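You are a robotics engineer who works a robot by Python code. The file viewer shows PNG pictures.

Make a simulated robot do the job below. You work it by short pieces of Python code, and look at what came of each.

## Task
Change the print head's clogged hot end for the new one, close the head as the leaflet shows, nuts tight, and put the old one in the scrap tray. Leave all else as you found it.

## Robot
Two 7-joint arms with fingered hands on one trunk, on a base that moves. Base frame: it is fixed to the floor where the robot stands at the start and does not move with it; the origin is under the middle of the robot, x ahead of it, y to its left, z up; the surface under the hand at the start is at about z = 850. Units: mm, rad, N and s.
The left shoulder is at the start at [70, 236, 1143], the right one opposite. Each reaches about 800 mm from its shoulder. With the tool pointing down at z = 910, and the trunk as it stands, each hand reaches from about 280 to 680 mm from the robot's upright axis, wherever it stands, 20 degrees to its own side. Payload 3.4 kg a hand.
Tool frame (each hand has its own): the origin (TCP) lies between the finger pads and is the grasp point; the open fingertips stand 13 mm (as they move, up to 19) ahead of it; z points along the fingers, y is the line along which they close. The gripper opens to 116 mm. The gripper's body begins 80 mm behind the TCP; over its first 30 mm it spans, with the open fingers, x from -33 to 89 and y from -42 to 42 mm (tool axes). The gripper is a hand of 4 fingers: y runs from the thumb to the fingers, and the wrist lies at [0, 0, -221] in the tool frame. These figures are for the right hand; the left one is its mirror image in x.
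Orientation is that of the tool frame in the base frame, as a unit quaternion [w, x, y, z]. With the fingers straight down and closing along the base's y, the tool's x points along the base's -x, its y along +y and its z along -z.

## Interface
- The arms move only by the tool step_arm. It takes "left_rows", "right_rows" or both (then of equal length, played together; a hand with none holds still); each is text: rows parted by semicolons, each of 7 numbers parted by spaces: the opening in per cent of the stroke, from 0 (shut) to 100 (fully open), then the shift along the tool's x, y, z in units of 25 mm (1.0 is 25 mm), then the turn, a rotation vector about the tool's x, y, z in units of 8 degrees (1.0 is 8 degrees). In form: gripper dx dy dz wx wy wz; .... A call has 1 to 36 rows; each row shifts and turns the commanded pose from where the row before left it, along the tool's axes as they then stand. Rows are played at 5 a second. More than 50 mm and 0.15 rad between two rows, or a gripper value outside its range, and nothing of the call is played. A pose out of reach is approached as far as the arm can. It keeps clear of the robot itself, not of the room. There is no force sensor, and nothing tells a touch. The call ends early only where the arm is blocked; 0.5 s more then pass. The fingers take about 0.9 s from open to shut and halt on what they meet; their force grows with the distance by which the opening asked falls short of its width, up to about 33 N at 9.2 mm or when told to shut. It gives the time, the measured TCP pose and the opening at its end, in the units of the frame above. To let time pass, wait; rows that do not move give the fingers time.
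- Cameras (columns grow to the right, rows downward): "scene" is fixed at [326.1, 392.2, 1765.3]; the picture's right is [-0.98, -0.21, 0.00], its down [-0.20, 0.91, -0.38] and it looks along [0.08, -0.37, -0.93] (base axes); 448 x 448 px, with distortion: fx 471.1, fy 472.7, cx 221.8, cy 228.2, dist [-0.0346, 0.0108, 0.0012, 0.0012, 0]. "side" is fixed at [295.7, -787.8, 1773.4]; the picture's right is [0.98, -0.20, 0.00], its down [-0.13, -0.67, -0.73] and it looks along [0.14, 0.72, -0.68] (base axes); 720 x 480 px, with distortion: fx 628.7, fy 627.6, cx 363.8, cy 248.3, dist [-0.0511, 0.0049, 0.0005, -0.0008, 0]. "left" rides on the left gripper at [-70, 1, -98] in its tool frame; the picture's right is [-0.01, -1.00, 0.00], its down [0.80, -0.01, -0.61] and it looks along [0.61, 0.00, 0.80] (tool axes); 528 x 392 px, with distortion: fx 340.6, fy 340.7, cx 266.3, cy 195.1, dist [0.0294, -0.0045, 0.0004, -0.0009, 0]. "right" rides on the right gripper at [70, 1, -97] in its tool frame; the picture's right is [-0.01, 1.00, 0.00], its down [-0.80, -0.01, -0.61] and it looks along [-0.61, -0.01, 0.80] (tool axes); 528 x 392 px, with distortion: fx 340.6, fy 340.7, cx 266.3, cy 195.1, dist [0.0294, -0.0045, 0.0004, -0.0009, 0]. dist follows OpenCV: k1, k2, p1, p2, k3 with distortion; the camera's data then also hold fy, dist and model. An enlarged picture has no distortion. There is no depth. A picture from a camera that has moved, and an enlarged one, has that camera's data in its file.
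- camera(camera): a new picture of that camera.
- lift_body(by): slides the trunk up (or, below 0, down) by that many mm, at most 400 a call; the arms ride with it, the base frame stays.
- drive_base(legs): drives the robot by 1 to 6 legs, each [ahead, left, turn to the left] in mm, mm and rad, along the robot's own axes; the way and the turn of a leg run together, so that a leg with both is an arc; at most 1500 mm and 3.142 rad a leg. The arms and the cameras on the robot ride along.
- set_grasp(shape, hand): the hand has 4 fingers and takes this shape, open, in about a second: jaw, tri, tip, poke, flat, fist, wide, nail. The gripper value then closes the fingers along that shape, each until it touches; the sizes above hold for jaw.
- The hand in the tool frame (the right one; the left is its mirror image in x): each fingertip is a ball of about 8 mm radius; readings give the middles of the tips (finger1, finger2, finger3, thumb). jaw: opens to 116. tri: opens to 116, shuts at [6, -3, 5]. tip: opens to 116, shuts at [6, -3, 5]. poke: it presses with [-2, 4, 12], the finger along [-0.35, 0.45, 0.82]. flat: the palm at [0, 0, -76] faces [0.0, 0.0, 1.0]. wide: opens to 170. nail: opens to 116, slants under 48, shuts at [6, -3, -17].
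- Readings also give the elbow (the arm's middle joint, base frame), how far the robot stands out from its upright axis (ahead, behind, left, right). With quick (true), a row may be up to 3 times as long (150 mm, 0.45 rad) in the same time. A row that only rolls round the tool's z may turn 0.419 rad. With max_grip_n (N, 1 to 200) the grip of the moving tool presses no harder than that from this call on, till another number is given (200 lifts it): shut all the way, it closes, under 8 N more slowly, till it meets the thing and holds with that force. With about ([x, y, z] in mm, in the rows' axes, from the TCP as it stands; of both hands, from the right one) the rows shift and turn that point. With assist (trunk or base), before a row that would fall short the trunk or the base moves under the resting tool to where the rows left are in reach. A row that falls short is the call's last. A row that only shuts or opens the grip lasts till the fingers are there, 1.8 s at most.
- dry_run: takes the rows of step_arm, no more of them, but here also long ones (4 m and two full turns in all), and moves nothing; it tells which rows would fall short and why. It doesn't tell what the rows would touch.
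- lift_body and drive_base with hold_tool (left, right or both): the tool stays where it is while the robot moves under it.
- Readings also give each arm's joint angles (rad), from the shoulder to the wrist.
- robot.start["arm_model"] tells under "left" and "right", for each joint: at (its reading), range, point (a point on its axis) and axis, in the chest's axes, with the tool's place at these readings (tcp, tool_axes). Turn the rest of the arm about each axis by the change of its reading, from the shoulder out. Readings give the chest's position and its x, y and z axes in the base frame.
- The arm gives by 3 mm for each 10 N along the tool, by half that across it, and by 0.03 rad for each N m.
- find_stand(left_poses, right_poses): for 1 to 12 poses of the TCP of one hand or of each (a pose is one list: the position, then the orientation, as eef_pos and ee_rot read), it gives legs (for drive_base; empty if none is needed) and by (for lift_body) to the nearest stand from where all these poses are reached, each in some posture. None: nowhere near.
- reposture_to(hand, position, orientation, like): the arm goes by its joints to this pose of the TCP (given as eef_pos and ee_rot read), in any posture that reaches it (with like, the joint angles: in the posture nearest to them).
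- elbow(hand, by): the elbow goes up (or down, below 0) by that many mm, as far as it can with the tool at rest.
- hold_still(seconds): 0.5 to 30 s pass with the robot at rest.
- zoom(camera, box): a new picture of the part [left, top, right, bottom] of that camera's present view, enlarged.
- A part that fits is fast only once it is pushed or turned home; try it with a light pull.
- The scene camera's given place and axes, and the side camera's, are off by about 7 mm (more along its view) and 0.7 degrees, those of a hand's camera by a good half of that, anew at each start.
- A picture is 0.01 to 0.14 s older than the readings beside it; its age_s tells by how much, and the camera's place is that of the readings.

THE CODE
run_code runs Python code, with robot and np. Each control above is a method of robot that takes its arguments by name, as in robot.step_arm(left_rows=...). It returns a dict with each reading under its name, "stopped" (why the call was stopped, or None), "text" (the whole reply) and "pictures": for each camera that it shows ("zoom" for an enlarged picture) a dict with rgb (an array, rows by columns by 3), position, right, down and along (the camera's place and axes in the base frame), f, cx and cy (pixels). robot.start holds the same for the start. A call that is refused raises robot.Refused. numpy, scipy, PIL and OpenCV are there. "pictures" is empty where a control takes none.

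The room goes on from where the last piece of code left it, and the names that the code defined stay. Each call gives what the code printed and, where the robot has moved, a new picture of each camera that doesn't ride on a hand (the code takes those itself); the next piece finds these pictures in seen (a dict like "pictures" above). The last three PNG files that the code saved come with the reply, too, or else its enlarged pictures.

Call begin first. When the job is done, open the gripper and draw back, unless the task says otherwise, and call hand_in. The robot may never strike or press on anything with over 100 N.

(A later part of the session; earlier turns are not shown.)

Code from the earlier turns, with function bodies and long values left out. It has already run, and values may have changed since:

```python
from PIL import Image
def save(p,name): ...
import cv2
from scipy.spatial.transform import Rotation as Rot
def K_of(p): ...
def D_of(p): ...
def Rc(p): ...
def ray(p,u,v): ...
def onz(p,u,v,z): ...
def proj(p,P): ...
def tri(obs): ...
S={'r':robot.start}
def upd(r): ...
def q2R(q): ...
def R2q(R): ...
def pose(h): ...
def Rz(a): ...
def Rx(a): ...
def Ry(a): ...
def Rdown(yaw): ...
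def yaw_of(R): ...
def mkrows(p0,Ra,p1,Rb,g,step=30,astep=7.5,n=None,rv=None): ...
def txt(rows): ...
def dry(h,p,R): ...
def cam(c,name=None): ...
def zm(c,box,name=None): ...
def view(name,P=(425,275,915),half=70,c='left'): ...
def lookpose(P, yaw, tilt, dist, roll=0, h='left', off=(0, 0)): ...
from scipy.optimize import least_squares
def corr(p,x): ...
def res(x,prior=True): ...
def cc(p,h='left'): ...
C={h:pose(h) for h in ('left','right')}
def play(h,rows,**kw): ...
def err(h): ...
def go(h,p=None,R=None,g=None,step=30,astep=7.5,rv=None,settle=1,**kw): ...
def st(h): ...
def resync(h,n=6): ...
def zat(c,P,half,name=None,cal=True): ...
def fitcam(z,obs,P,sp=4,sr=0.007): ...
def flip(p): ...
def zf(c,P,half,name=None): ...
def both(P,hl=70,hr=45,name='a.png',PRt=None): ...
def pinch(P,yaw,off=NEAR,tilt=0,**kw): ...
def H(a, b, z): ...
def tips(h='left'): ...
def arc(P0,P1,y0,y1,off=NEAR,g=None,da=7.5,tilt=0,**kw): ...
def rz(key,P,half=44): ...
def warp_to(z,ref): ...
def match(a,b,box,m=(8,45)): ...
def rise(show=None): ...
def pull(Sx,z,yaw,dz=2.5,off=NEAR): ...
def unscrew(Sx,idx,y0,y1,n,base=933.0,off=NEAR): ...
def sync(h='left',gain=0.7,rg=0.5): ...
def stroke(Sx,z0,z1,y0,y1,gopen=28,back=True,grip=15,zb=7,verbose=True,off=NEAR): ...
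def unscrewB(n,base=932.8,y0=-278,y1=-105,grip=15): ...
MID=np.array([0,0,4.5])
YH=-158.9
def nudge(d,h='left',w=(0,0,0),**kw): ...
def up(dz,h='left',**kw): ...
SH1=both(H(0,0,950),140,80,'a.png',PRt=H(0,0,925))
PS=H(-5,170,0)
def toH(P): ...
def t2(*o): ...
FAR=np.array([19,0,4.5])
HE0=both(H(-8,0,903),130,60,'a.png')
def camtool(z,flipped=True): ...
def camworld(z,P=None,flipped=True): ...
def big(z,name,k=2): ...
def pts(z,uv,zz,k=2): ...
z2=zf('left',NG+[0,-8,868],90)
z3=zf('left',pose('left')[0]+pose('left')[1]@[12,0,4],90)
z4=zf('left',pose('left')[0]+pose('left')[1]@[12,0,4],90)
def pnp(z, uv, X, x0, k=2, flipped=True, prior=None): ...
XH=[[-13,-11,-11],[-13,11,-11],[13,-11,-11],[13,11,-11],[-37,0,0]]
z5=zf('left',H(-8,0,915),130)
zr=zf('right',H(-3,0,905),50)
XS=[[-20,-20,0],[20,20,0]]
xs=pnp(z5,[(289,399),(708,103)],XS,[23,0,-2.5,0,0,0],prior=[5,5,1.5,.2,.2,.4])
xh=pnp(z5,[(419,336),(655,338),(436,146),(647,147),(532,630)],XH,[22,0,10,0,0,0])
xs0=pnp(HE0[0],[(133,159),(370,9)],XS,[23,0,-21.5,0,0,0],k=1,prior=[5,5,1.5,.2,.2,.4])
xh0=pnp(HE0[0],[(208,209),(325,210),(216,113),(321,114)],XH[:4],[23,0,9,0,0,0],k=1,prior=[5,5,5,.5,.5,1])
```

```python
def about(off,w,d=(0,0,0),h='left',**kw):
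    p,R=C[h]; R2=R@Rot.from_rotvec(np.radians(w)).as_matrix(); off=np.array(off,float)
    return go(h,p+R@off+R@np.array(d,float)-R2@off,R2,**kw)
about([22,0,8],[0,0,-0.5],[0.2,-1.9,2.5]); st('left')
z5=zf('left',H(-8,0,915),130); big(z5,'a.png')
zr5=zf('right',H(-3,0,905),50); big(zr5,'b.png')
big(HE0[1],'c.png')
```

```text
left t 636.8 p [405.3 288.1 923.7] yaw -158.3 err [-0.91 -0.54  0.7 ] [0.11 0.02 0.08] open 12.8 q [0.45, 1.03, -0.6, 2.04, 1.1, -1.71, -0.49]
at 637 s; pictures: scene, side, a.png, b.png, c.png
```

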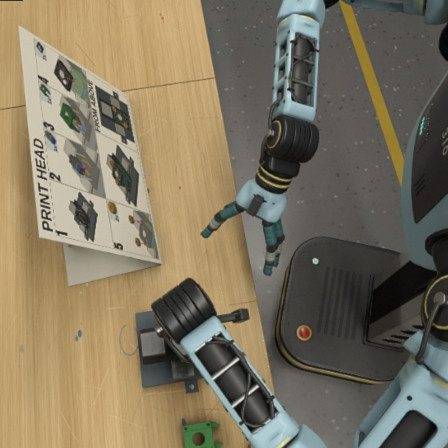

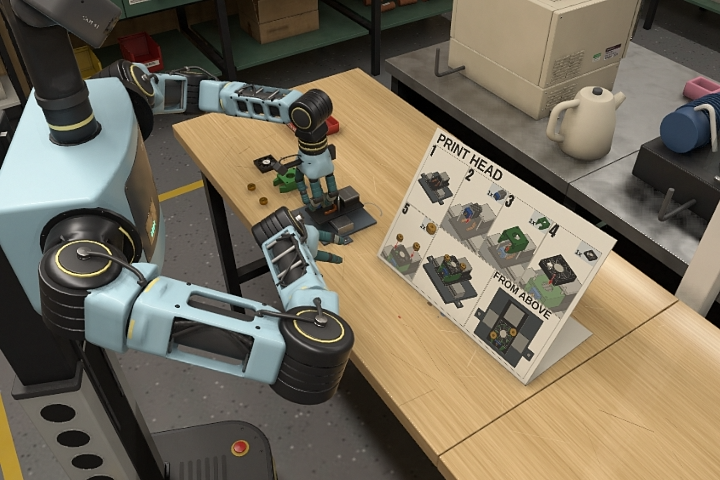

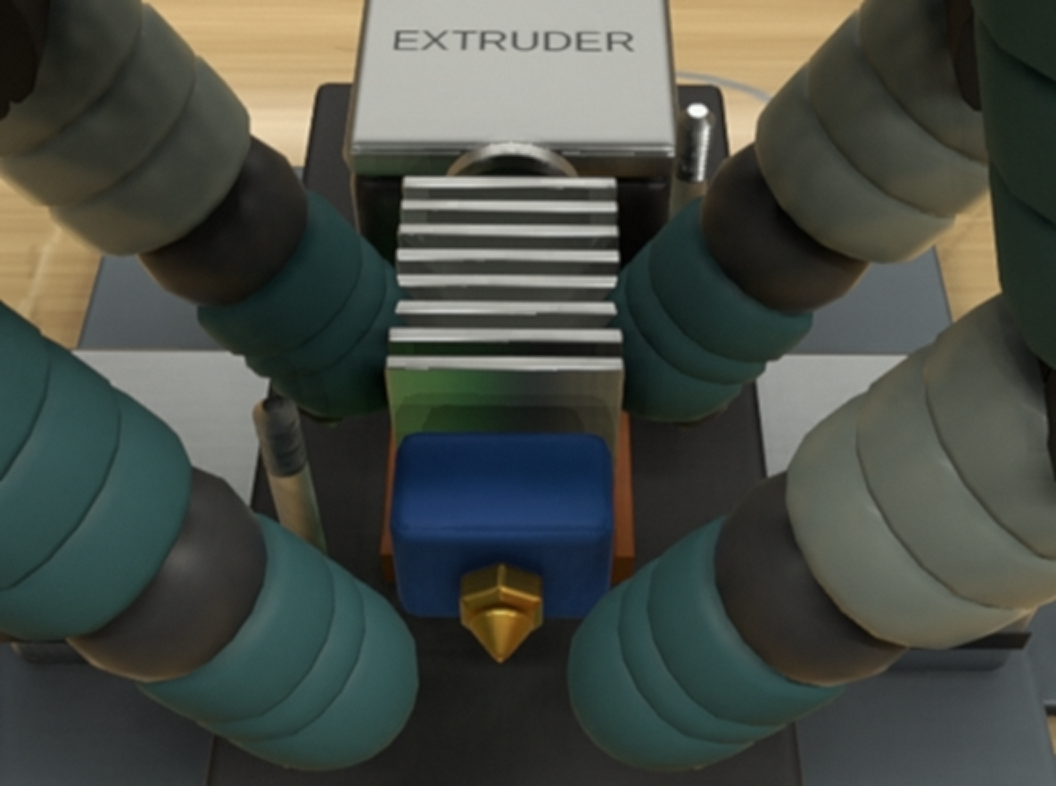

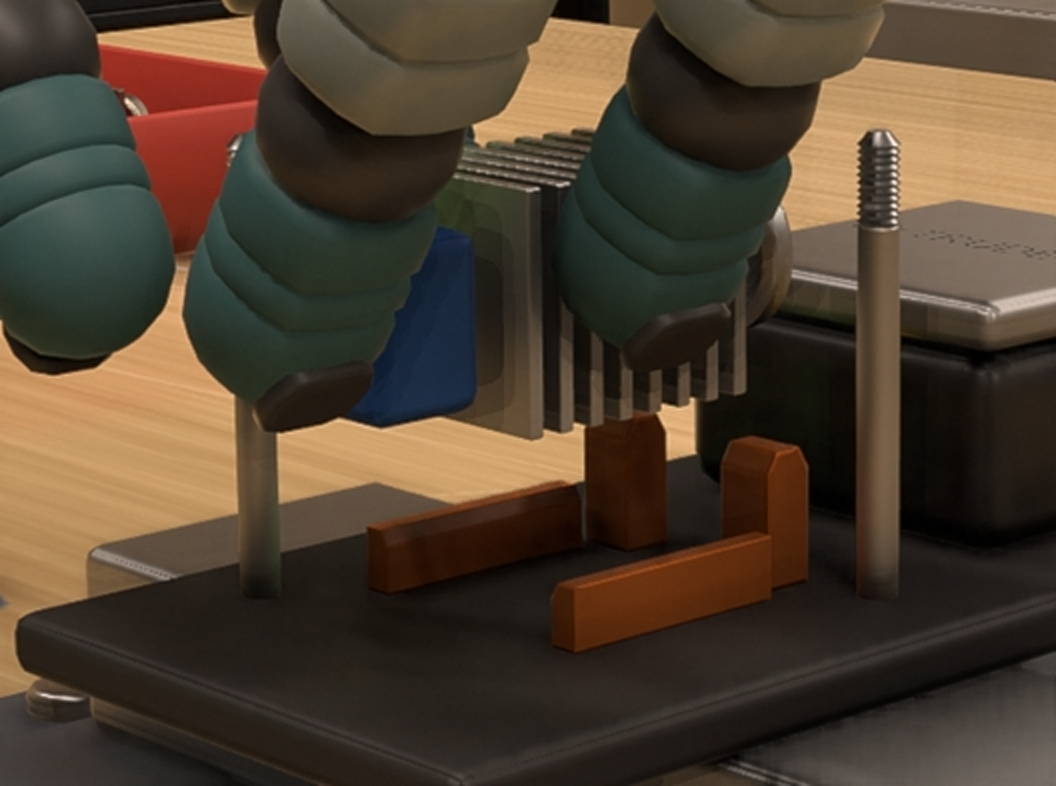

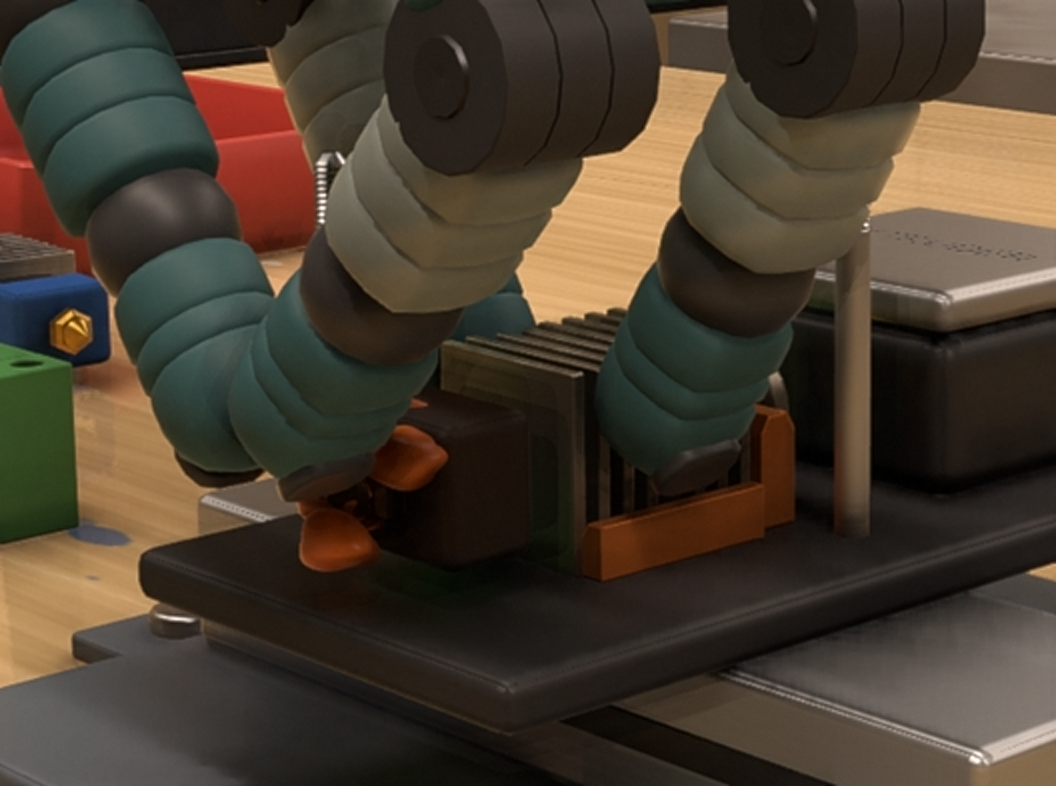

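```python
xs=pnp(z5,[(275,405),(697,112)],XS,[23,0,-5,0,0,0],prior=[5,5,1.5,.2,.2,.4])
xh=pnp(z5,[(386,368),(623,370),(403,178),(615,179),(500,662)],XH,[22,0,10,0,0,0])
rel=xh[:3]-xs[:3]; print(rel)
nudge([0.6,float(np.clip(rel[1]-0.3,-0.7,0.7))*-1,0])
up(-7,step=1); st('left')
zr6=zf('right',H(-3,0,905),50); big(zr6,'b.png')
z6=zf('left',H(-8,0,910),130); big(z6,'a.png')
```

```text
pnp [22.92  0.22 -4.9  -0.01  0.01 -0.05] res [-0. -0.  0.  0.]
pnp [21.98  0.38  8.35 -0.16  0.01  0.44] res [-0.9  0.5  0.6  0.4 -0.2 -0.2  0.4  0.1  0.2 -0.8]
[-0.94  0.16 13.24]
left t 639.0 p [407.1 288.8 916.3] yaw -158.3 err [0.28 0.08 0.3 ] [0.11 0.02 0.08] open 12.8 q [0.44, 1.03, -0.61, 2.02, 1.09, -1.69, -0.49]
at 639 s; pictures: scene, side, b.png, a.png
```

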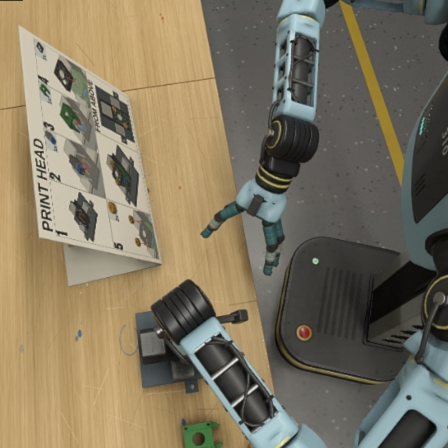

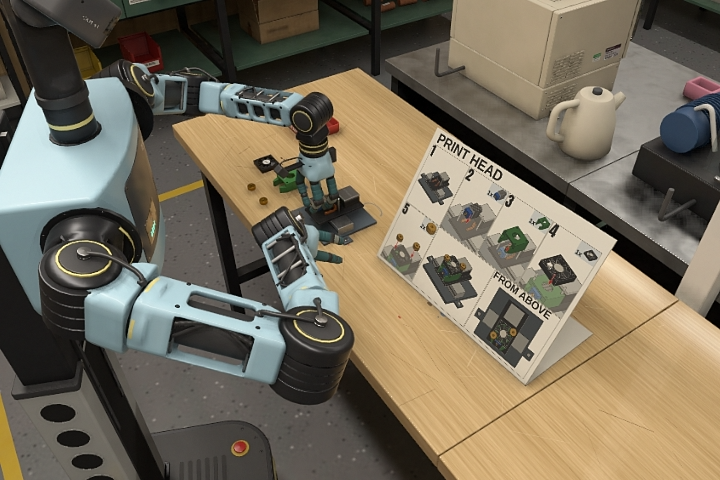

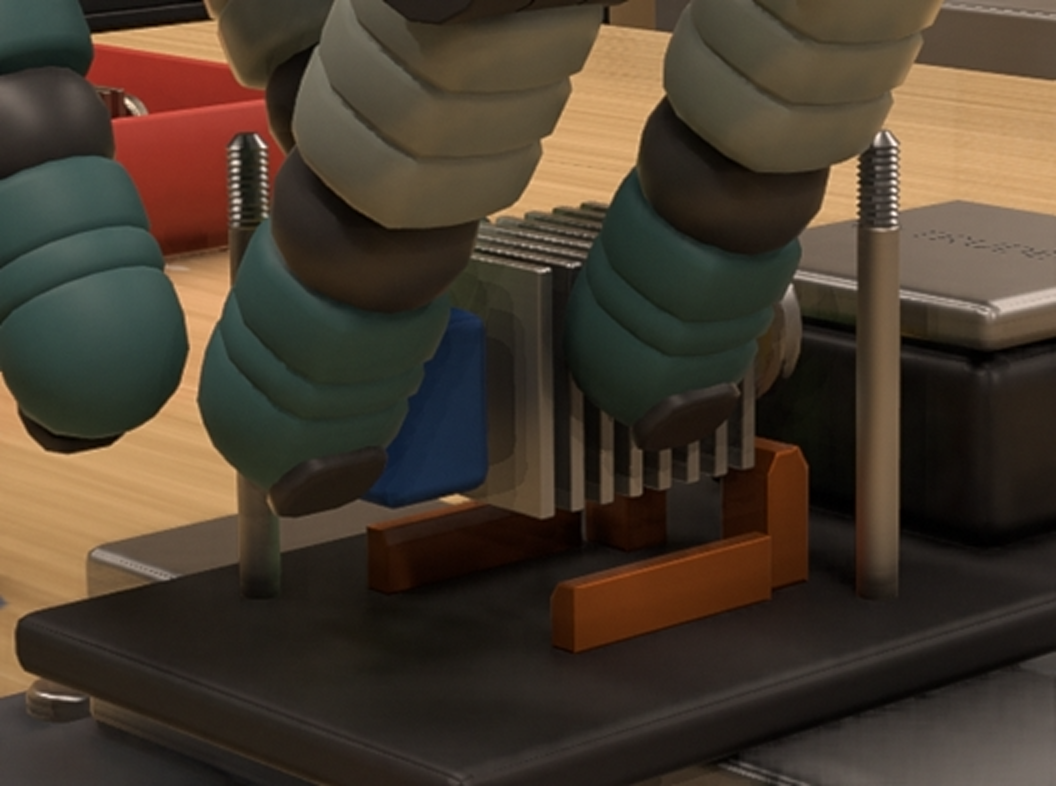

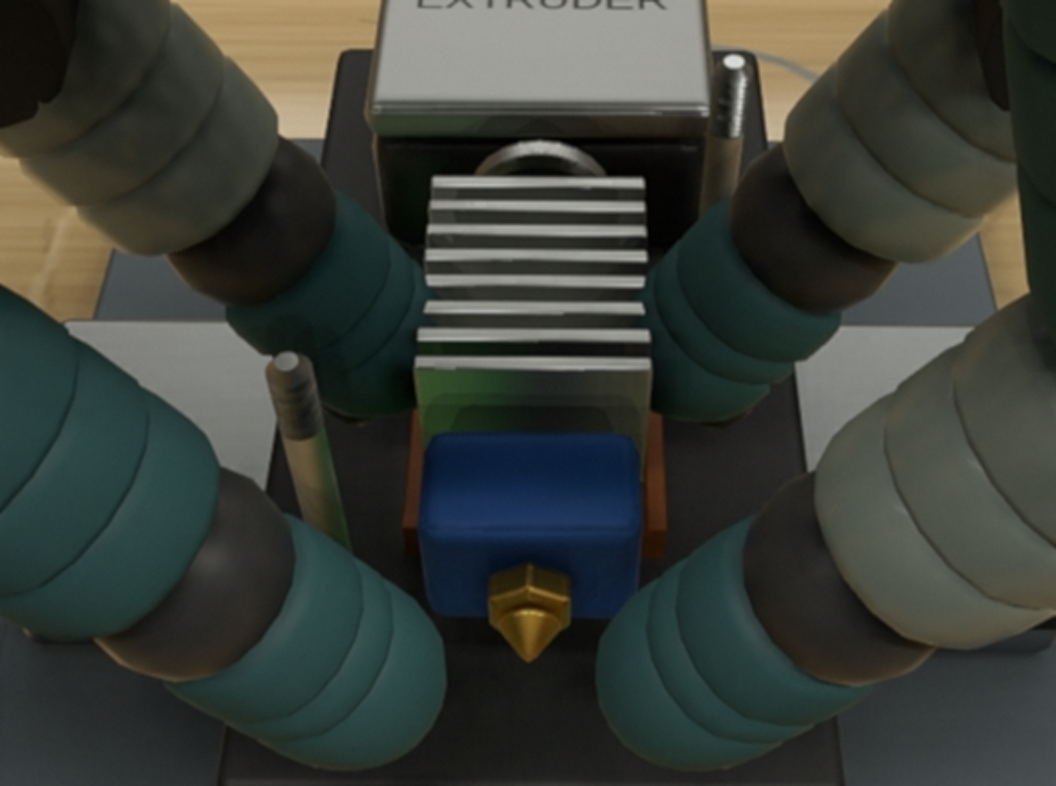

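```python
up(-6,step=1); st('left')
zr6=zf('right',H(-3,0,905),50); a=zr6['rgb']
up(-5.5,step=1); st('left')
zr7=zf('right',H(-3,0,905),50); 
Image.fromarray(np.hstack([a,zr7['rgb']])).save('c.png'); big(zr7,'b.png')
z6=zf('left',H(-8,0,905),130); big(z6,'a.png')
```

```text
left t 640.4 p [406.4 288.4 910.9] yaw -158.3 err [-0.42 -0.32  0.9 ] [0.11 0.02 0.08] open 12.8 q [0.43, 1.02, -0.61, 2.02, 1.08, -1.68, -0.5]
left t 641.9 p [407.6 288.9 905.5] yaw -158.3 err [0.78 0.18 1.  ] [0.11 0.02 0.08] open 12.8 q [0.42, 1.02, -0.62, 2.01, 1.06, -1.67, -0.5]
at 642 s; pictures: scene, side, c.png, b.png, a.png
```

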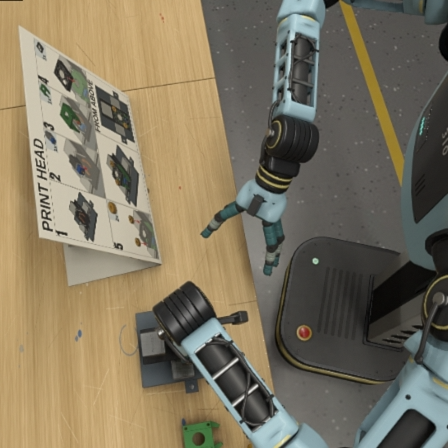

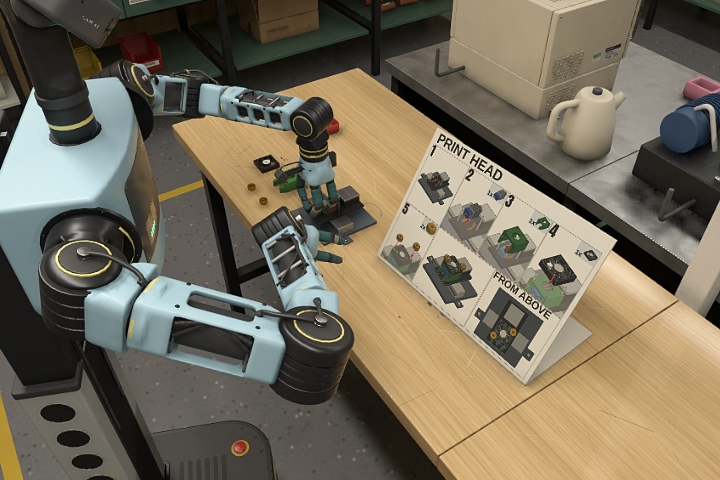

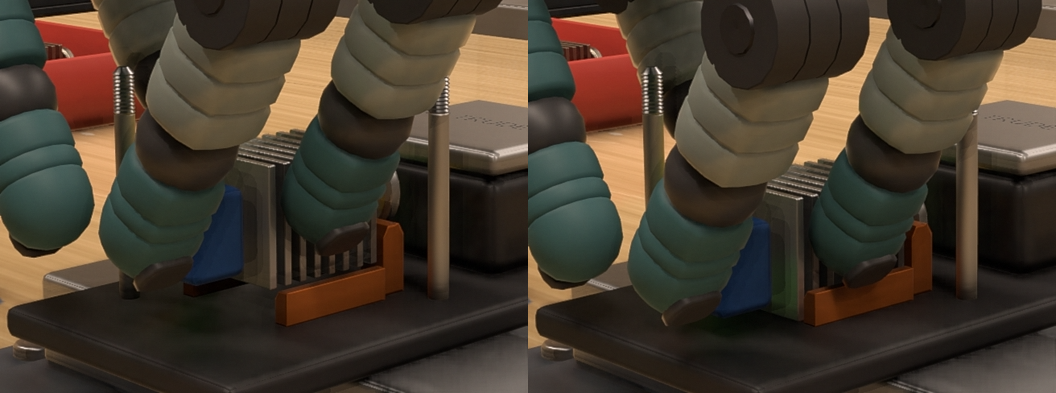

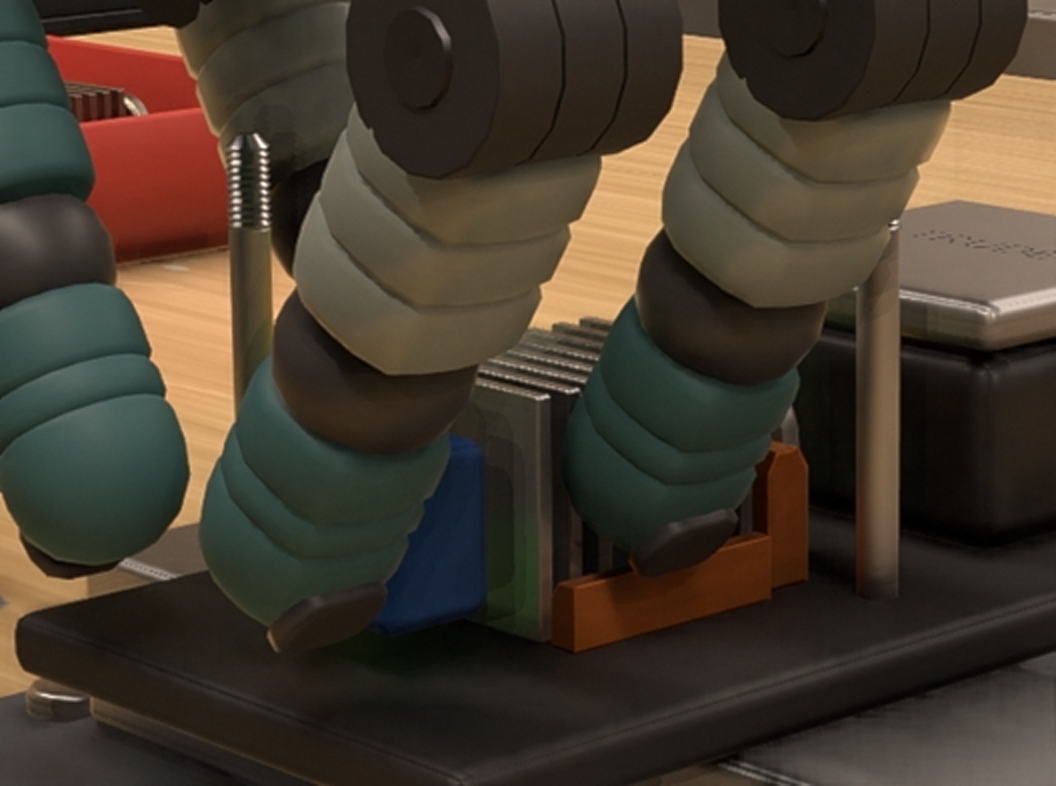

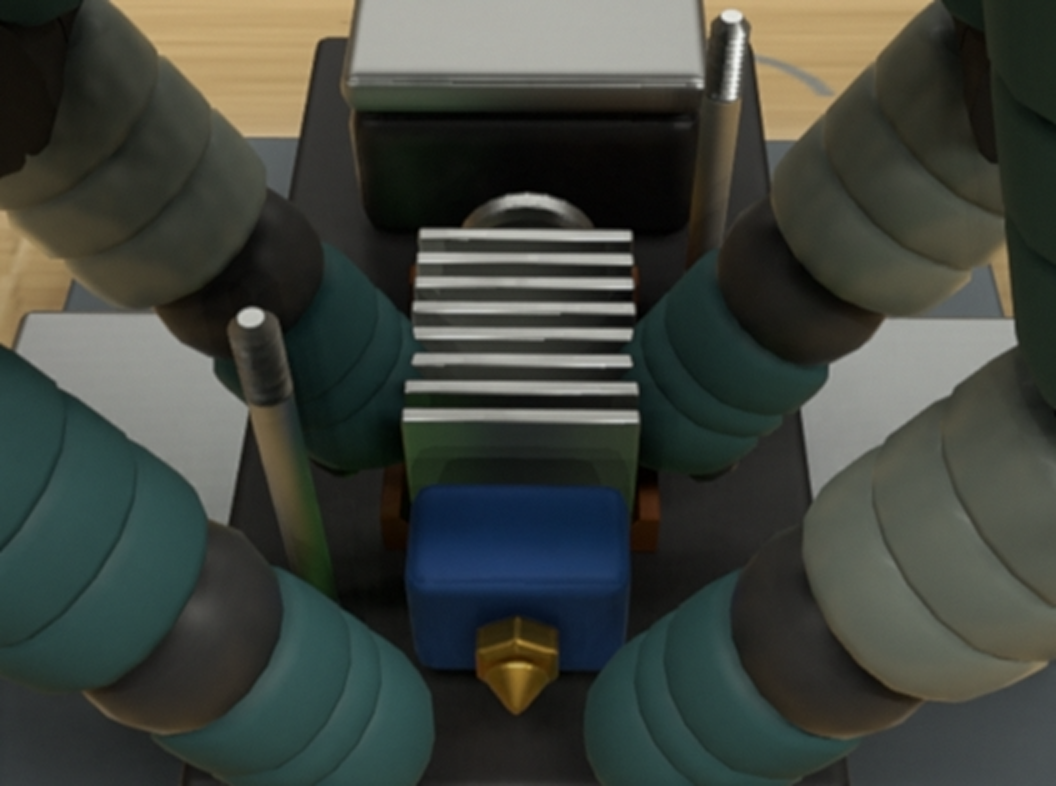

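```python
up(-2,step=0.7); st('left')
zr8=zf('right',H(-3,0,905),50); print(match(zr7['rgb'],zr8['rgb'],(235,185,285,240),(8,12)))
up(1.2)
play('left',[[g,0,0,0,0,0,0] for g in (16,20,24,28,28)])
up(25,step=4); up(35,step=10)
zr9=zf('right',H(0,0,925),80)
def crop(z,ref):
    return cv2.resize(warp_to(z,ref)[200:380,120:400],None,fx=3,fy=3,interpolation=cv2.INTER_CUBIC)
Image.fromarray(np.vstack([crop(SH1[1],SH1[1]),crop(zr9,SH1[1])])).save('a.png')
```

```text
left t 642.8 p [407.4 288.4 904.7] yaw -158.3 err [ 0.58 -0.32  2.2 ] [0.11 0.02 0.08] open 12.9 q [0.42, 1.02, -0.62, 2.0, 1.06, -1.66, -0.5]
(np.float32(3.3054962), np.float32(3.8002014), 0.9566869735717773)
at 649 s; pictures: scene, side, a.png
```

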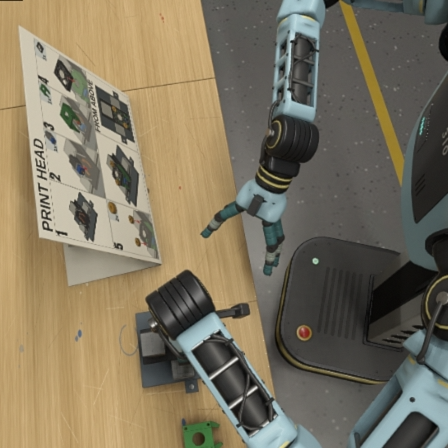

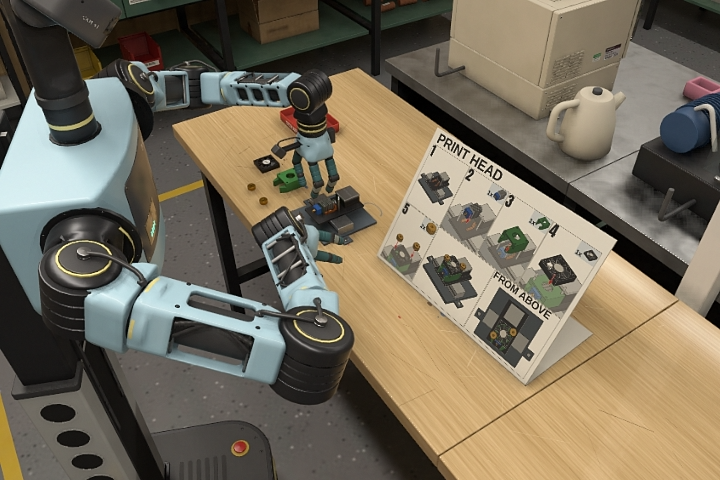

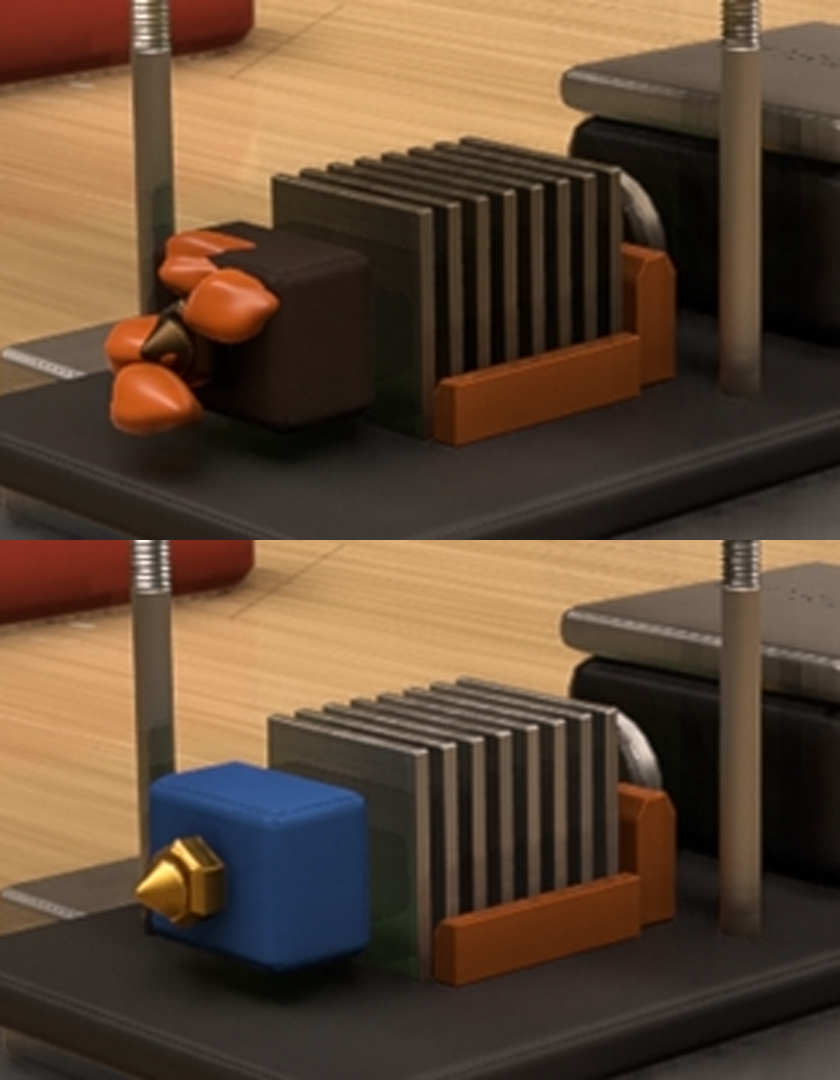

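```python
P=H(-8,0,897); p,R=lookpose(P,YH,-25,185); print(p)
go('left',p+[0,0,5],R,g=58); z=zf('left',P,85); big(z,'a.png')
pinch(H(0,0,975),YH,off=MID); pinch(PS+[0,0,975],YH,off=MID); sync(); pinch(PS+[0,0,900],YH,off=MID); sync(gain=0.6); pinch(PS+[0,0,880],YH,off=MID,step=8); sync(gain=0.4); st('left')
z1=zf('left',PS+[0,0,875],130); big(z1,'b.png')
```

```text
[403.98 287.02 959.33]
left t 655.6 p [363.1 452.3 885.1] yaw -159.0 err [0.52 0.15 0.36] [ 0.07 -0.05 -0.06] open 67.3 q [0.56, 1.59, -1.02, 1.89, 1.44, -1.14, -0.87]
at 656 s; pictures: scene, side, a.png, b.png
```

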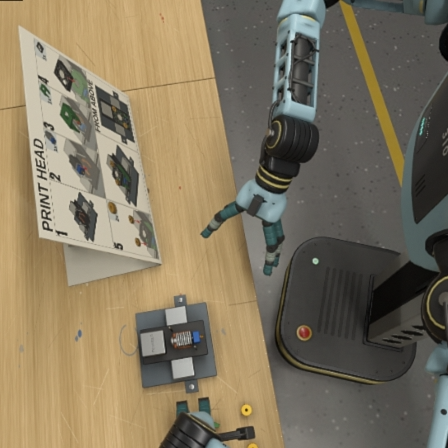

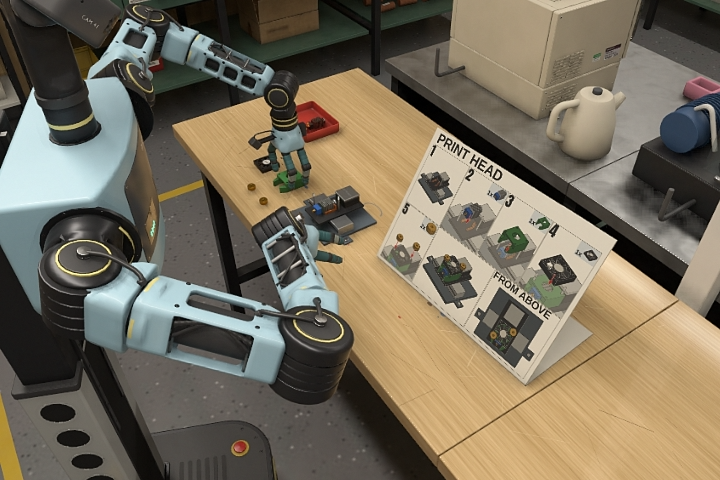

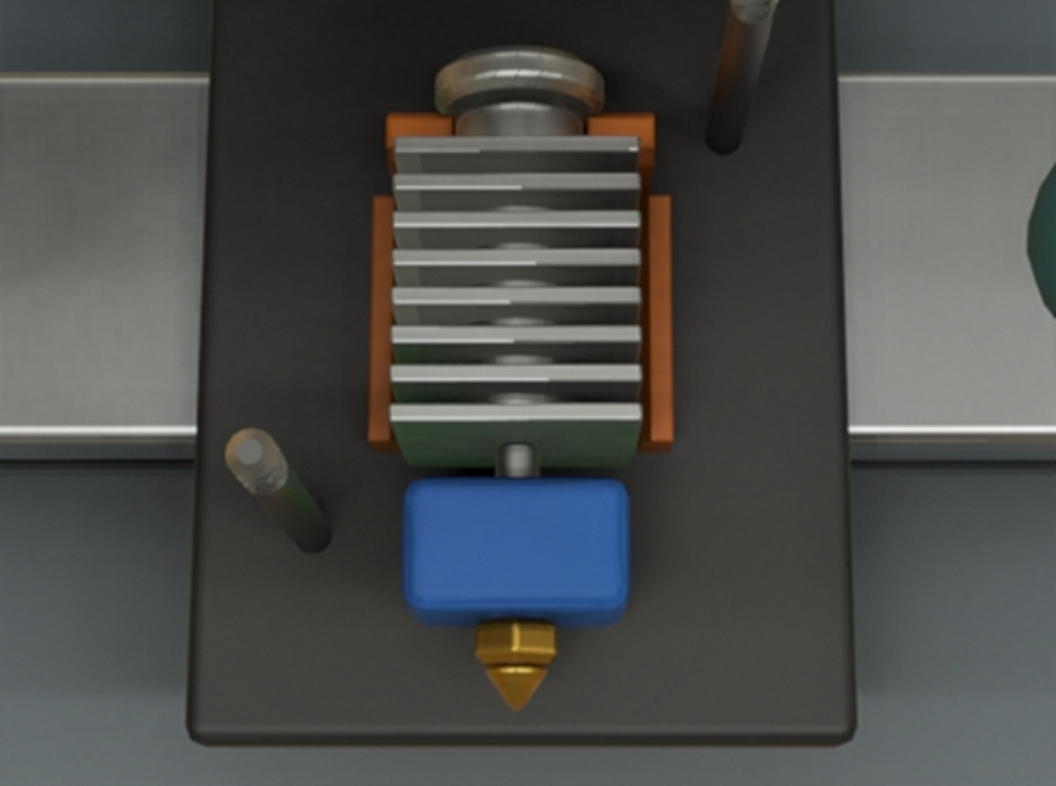

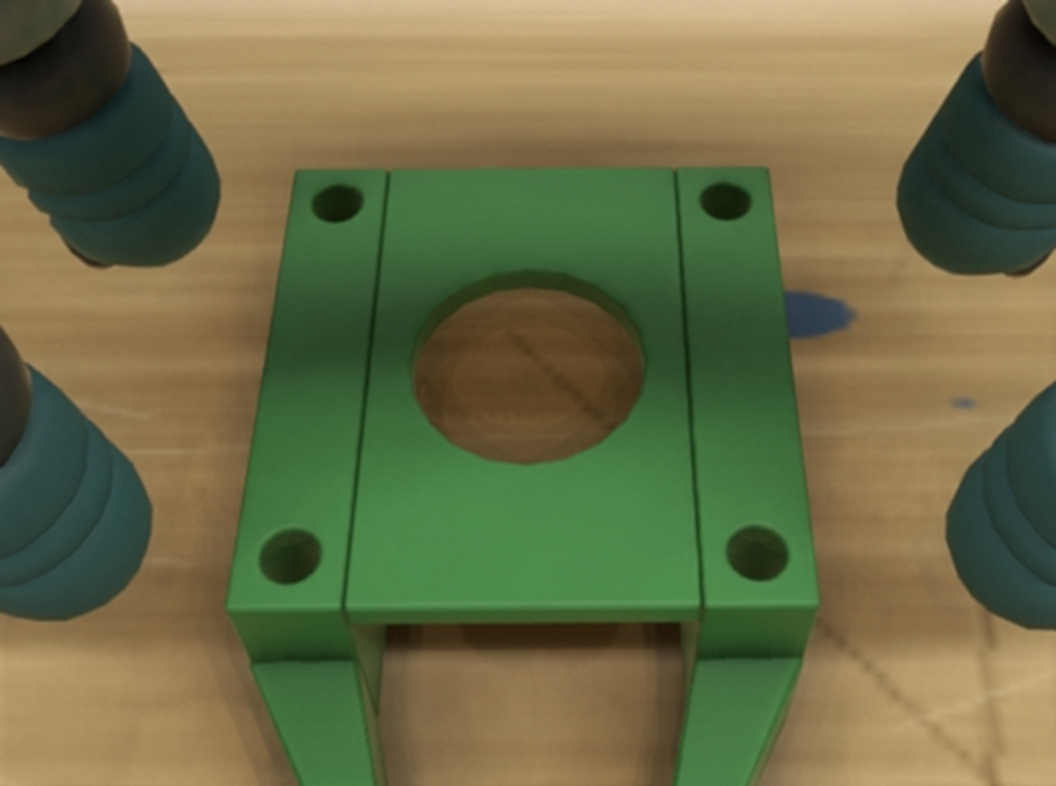

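```python
X4=[[-20,-20,0],[-20,20,0],[20,-20,0],[20,20,0]]  # FL FR BL BR
x=pnp(z1,[(290,556),(757,552),(337,203),(725,201)],X4,[0,0,8,0,0,0])
about([0,0,0],[0,0,x[5]],[x[0],x[1],0]); 
nudge([0,0,x[2]+4.5],step=5); st('left')   # tips 9 mm below the top
play('left',[[0,0,0,0,0,0,0]]*4,max_grip_n=10); upd(robot.hold_still(seconds=1.5)); st('left'); print(S['r']['left_fingertips'])
up(10,step=2); up(95,step=15)
pinch(H(0,0,972),YH,off=MID); sync(); pinch(H(0,0,958),YH,off=MID,step=6); sync(gain=0.5);  pinch(H(0,0,951),YH,off=MID,step=4); st('left')
z2=zf('left',H(0,0,950),150); big(z2,'a.png')
zr2=zf('right',H(-5,0,930),56); big(zr2,'b.png')
```

```text
pnp [ 1.14 -2.49  8.16 -0.41  0.36 -0.42] res [ 0.  -0.2  0.   0.2 -0.   0.1 -0.1 -0.1]
left t 657.2 p [363.2 454.  873.1] yaw -158.3 err [ 0.44 -0.9   1.01] [0.05 0.07 0.22] open 67.3 q [0.55, 1.57, -1.03, 1.86, 1.42, -1.11, -0.87]
left t 660.6 p [363.1 454.  873. ] yaw -158.3 err [ 0.34 -0.9   0.91] [0.05 0.07 0.22] open 45.0 q [0.55, 1.57, -1.03, 1.86, 1.42, -1.11, -0.87]
[[-19.2, 30.7, 4.4], [18.4, 31.0, 5.0], [18.6, -29.0, 4.3], [-18.7, -29.7, 3.8]]
left t 667.9 p [427.8 295.4 958.9] yaw -158.9 err [-0.3   0.15  3.4 ] [-0.   -0.   -0.01] open 45.0 q [0.77, 1.12, -0.87, 1.97, 1.25, -1.65, -0.48]
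at 668 s; pictures: scene, side, a.png, b.png
```

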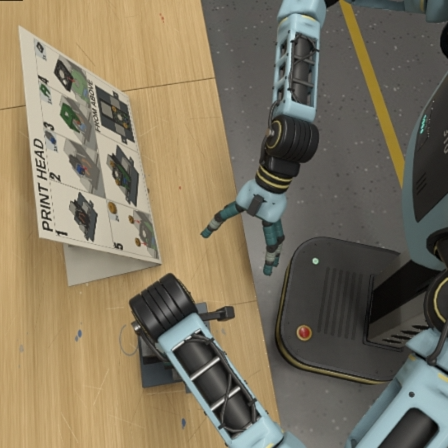

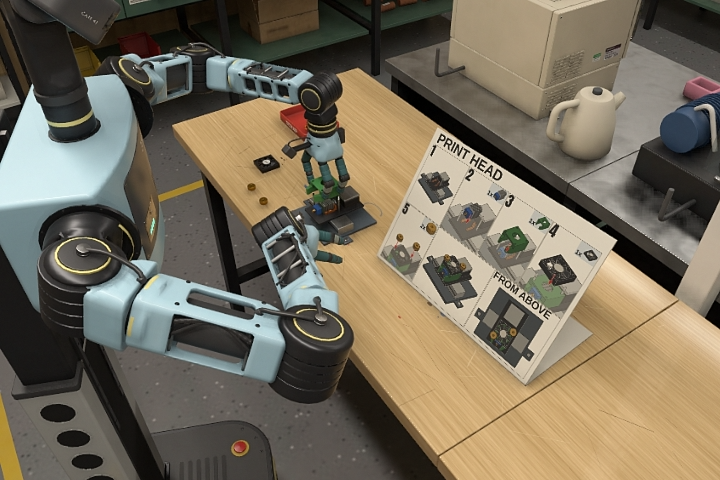

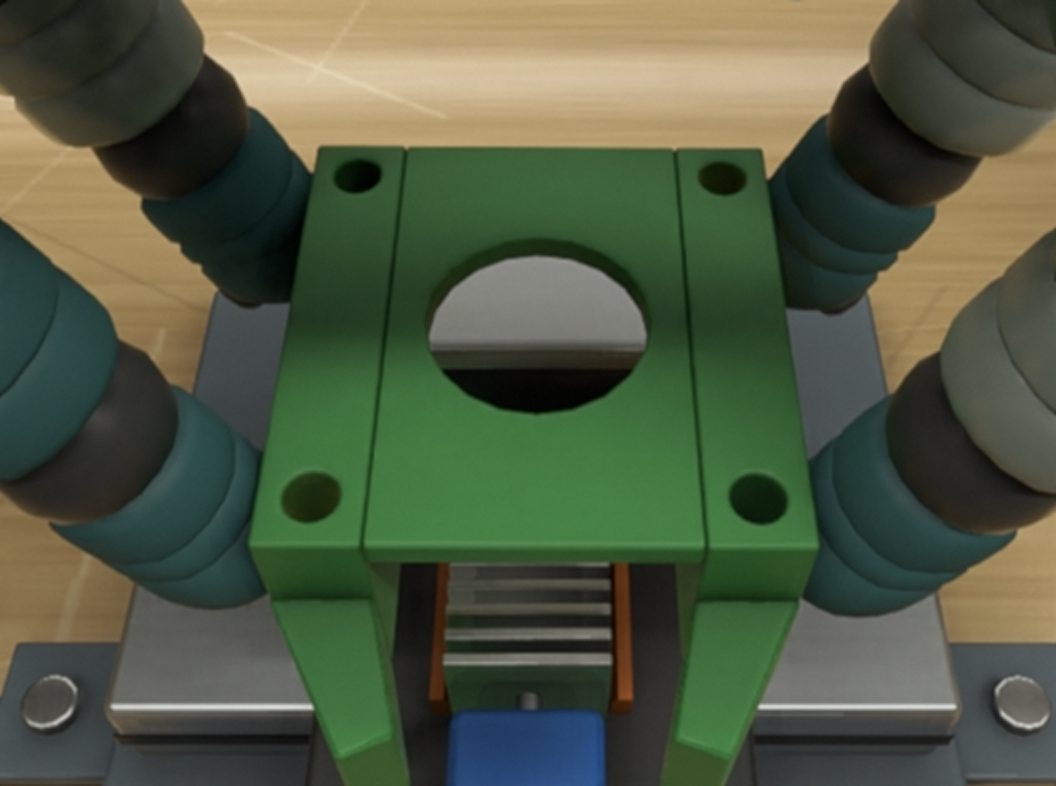

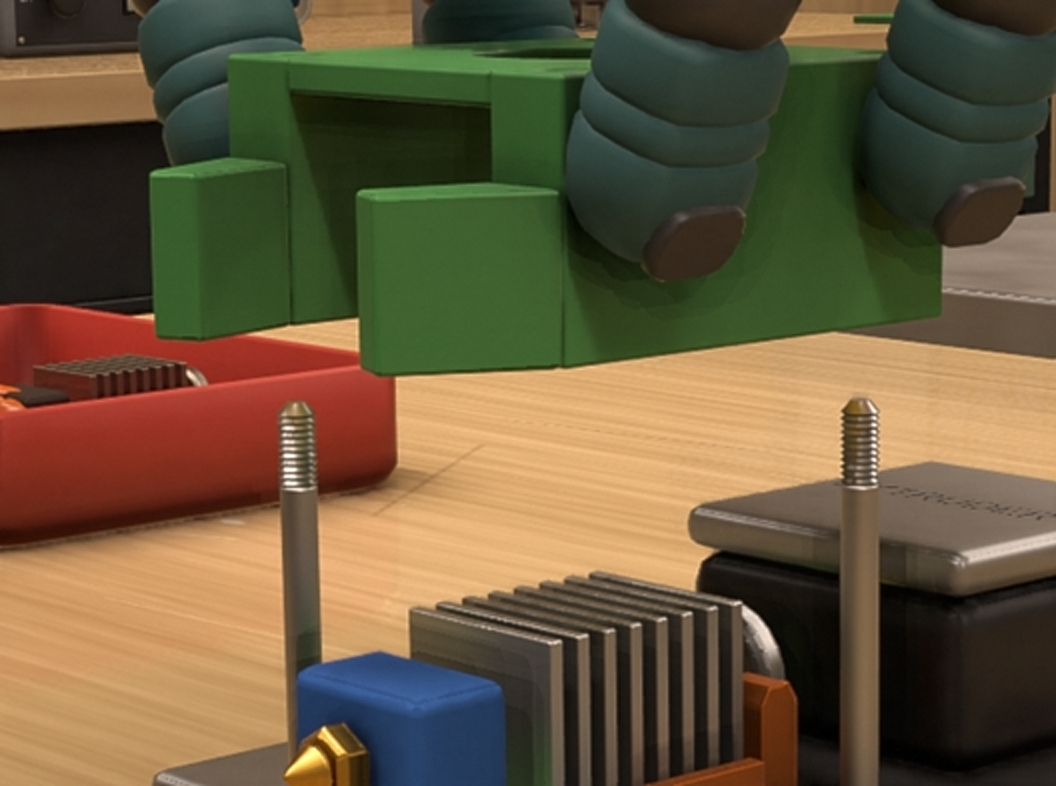

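```python
xsd=pnp(z2,[(311,497),(758,498),(357,176),(722,178)],X4,[0,0,-4.5,0,0,0])
# head frame camera for the right view
def refit_right(z,obs,k=2):
    P={i:H(*X) for i,(X,uv) in enumerate(obs)}; o={i:((uv[0]-(k-1)/2)/k,(uv[1]-(k-1)/2)/k) for i,(X,uv) in enumerate(obs)}
    return corr(z,fitcam(z,o,P,sp=1.5,sr=0.004))
zq=refit_right(zr2,[((-20,20,928.3),(297,403)),((20,-20,928.3),(860,399))])
def rproj(z,X,k=2): return proj(z,[H(*x) for x in X])*k+(k-1)/2
for zb in (935,936): print(zb,rproj(zq,[(-25,-25,zb),(25,-25,zb),(-25,25,zb+25.5),(-25,-25,zb+25.5)]).round(0).tolist())
print('obs',[(563,367),(941,316),(229,56),(562,73)])
print('heat sink',rproj(zq,[(-13,-11,907.5),(13,-11,907.5),(-13,11,907.5)]).round(0).tolist(),[(553,645),(741,602),(410,608)])
xscr=pnp(z2,[(50,704),(1021,703)],[[0,-82,69],[0,82,69]],[0,0,30,0,0,0],prior=[5,5,2,.15,.15,1])
```

```text
pnp [-0.13  0.27 -5.13  0.09  0.31 -0.03] res [-0.  -0.1  0.   0.1  0.   0.1 -0.1 -0.1]
fit [-0.51  0.04 -1.35] [ 0.01 -0.09  0.2 ] [-1.6 -1.8  1.4  1.8]
935 [[548.0, 386.0], [936.0, 335.0], [215.0, 74.0], [546.0, 95.0]]
936 [[548.0, 375.0], [936.0, 325.0], [215.0, 64.0], [546.0, 83.0]]
obs [(563, 367), (941, 316), (229, 56), (562, 73)]
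heat sink [[551.0, 644.0], [747.0, 605.0], [408.0, 607.0]] [(553, 645), (741, 602), (410, 608)]
pnp [ 0.34 -1.   31.01 -0.    0.   -0.2 ] res [-0.  -0.   0.1 -0. ]
at 668 s; pictures: none, as the robot has not moved
```

```python
nudge([0,-1.2,4]); st('left')
zr3=zf('right',H(-5,0,930),56); a=warp_to(zr3,zr2)
nudge([0,0,7],step=1); st('left')
zr4=zf('right',H(-5,0,930),56); b=warp_to(zr4,zr2)
for im in (a,b): print(match(zr2['rgb'],im,(70,70,180,175),(14,70)),match(zr2['rgb'],im,(180,280,400,380),(6,6)))
Image.fromarray(np.hstack([a,b])).save('b.png')
z3=zf('left',H(0,0,945),150); big(z3,'a.png')
```

```text
left t 668.5 p [427.7 295.3 952.8] yaw -158.9 err [ 0.03 -1.07  1.3 ] [-0.   -0.   -0.01] open 45.0 q [0.76, 1.12, -0.87, 1.97, 1.25, -1.64, -0.48]
left t 670.2 p [427.8 295.9 946.5] yaw -158.9 err [ 0.13 -0.47  2.  ] [-0.   -0.   -0.01] open 45.0 q [0.75, 1.12, -0.88, 1.96, 1.24, -1.62, -0.49]
(np.float32(-0.7499542), 14, 0.49572160840034485) (np.float32(-0.27275085), np.float32(-0.03857422), 0.9935323596000671)
(-14, np.float32(0.15068817), 0.12344277650117874) (np.float32(-0.2137146), np.float32(-0.1703186), 0.9852902889251709)
at 670 s; pictures: scene, side, b.png, a.png
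```

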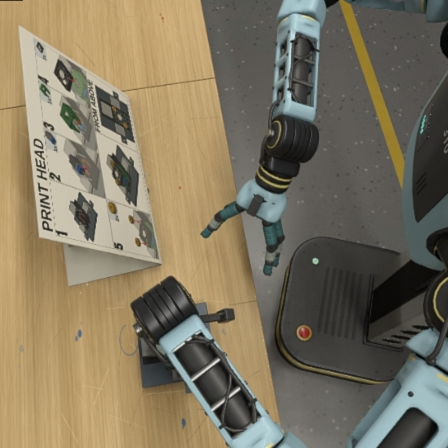

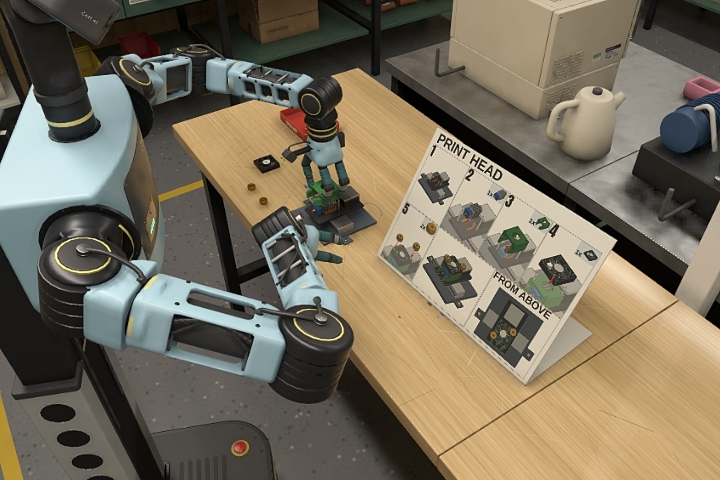

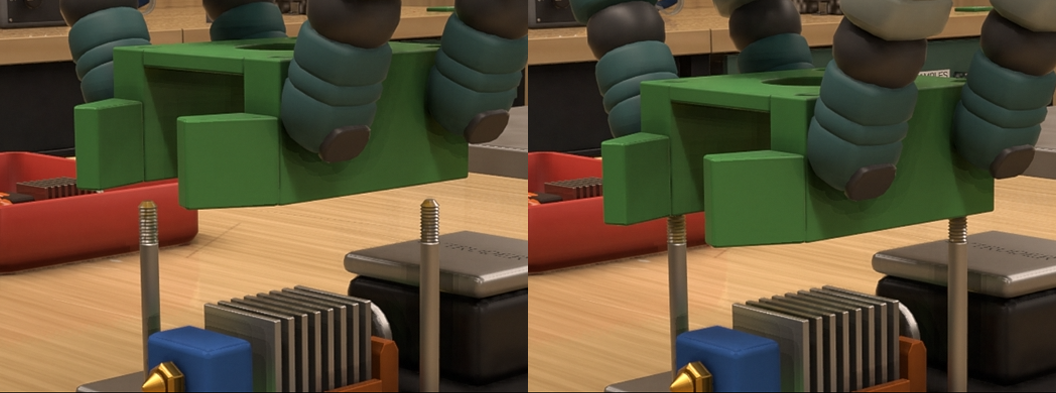

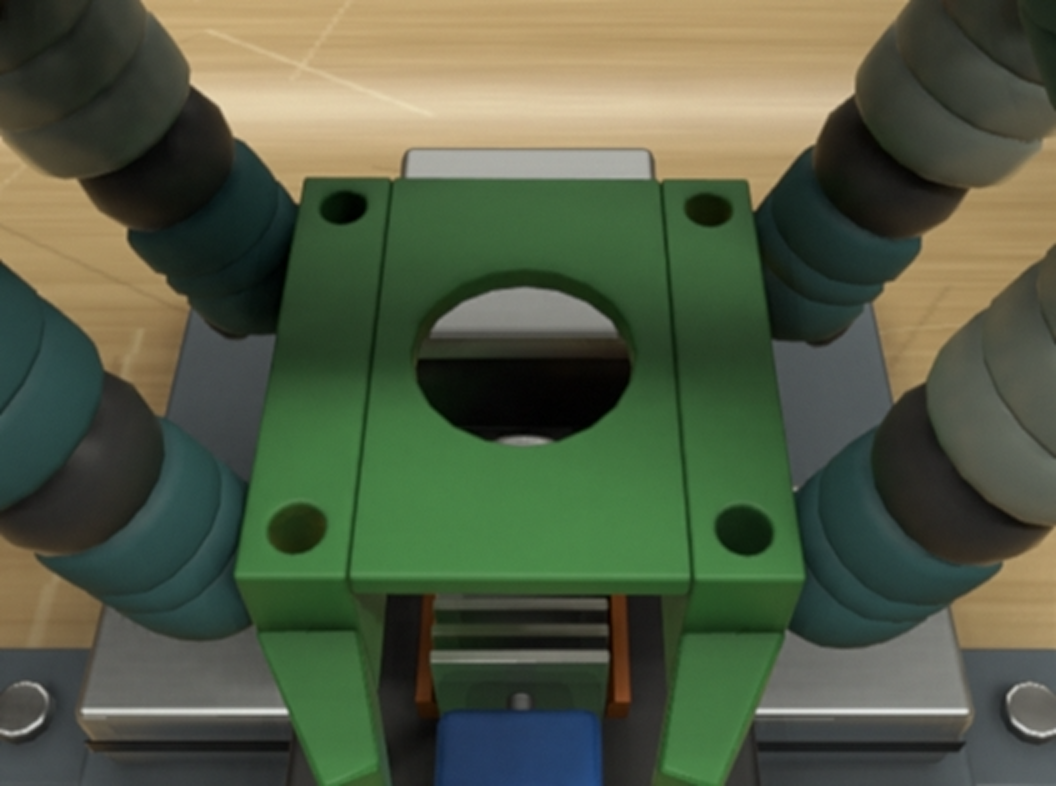

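```python
ref=zm('left',[140,90,400,283])
for dz in (8,10,12,7):
    up(-dz,step=1.5); st('left')
    cur=zm('left',[140,90,400,283]); m=match(ref['rgb'],cur['rgb'],(120,100,420,140),(14,14)); print('   in hand',m)
    if err('left')[0][2]>4 or abs(m[1])>5: break
zl,zr=both(H(0,0,908),140,70,'a.png')
```

```text
left t 671.8 p [427.9 296.8 937.1] yaw -158.9 err [0.23 0.43 0.6 ] [-0.   -0.   -0.01] open 45.3 q [0.74, 1.11, -0.89, 1.96, 1.22, -1.61, -0.49]
   in hand (np.float32(2.1112137), np.float32(0.6076355), 0.9940846562385559)
left t 673.5 p [427.  295.4 929.5] yaw -158.9 err [-0.67 -0.97  3.  ] [-0.   -0.   -0.01] open 45.4 q [0.72, 1.11, -0.9, 1.94, 1.21, -1.58, -0.49]
   in hand (np.float32(2.517662), np.float32(0.7087784), 0.9872304797172546)
left t 675.3 p [427.4 295.6 917.8] yaw -158.9 err [-0.27 -0.77  3.3 ] [-0.   -0.   -0.01] open 45.7 q [0.7, 1.1, -0.91, 1.93, 1.18, -1.56, -0.5]
   in hand (np.float32(3.0565643), np.float32(0.49725342), 0.7287356853485107)
left t 676.6 p [428.4 295.4 910.3] yaw -158.9 err [ 0.73 -0.97  2.8 ] [-0.   -0.   -0.01] open 45.7 q [0.7, 1.09, -0.92, 1.92, 1.17, -1.55, -0.5]
   in hand (np.float32(3.0553207), np.float32(0.24212646), 0.8650630116462708)
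at 677 s; pictures: scene, side, a.png
```

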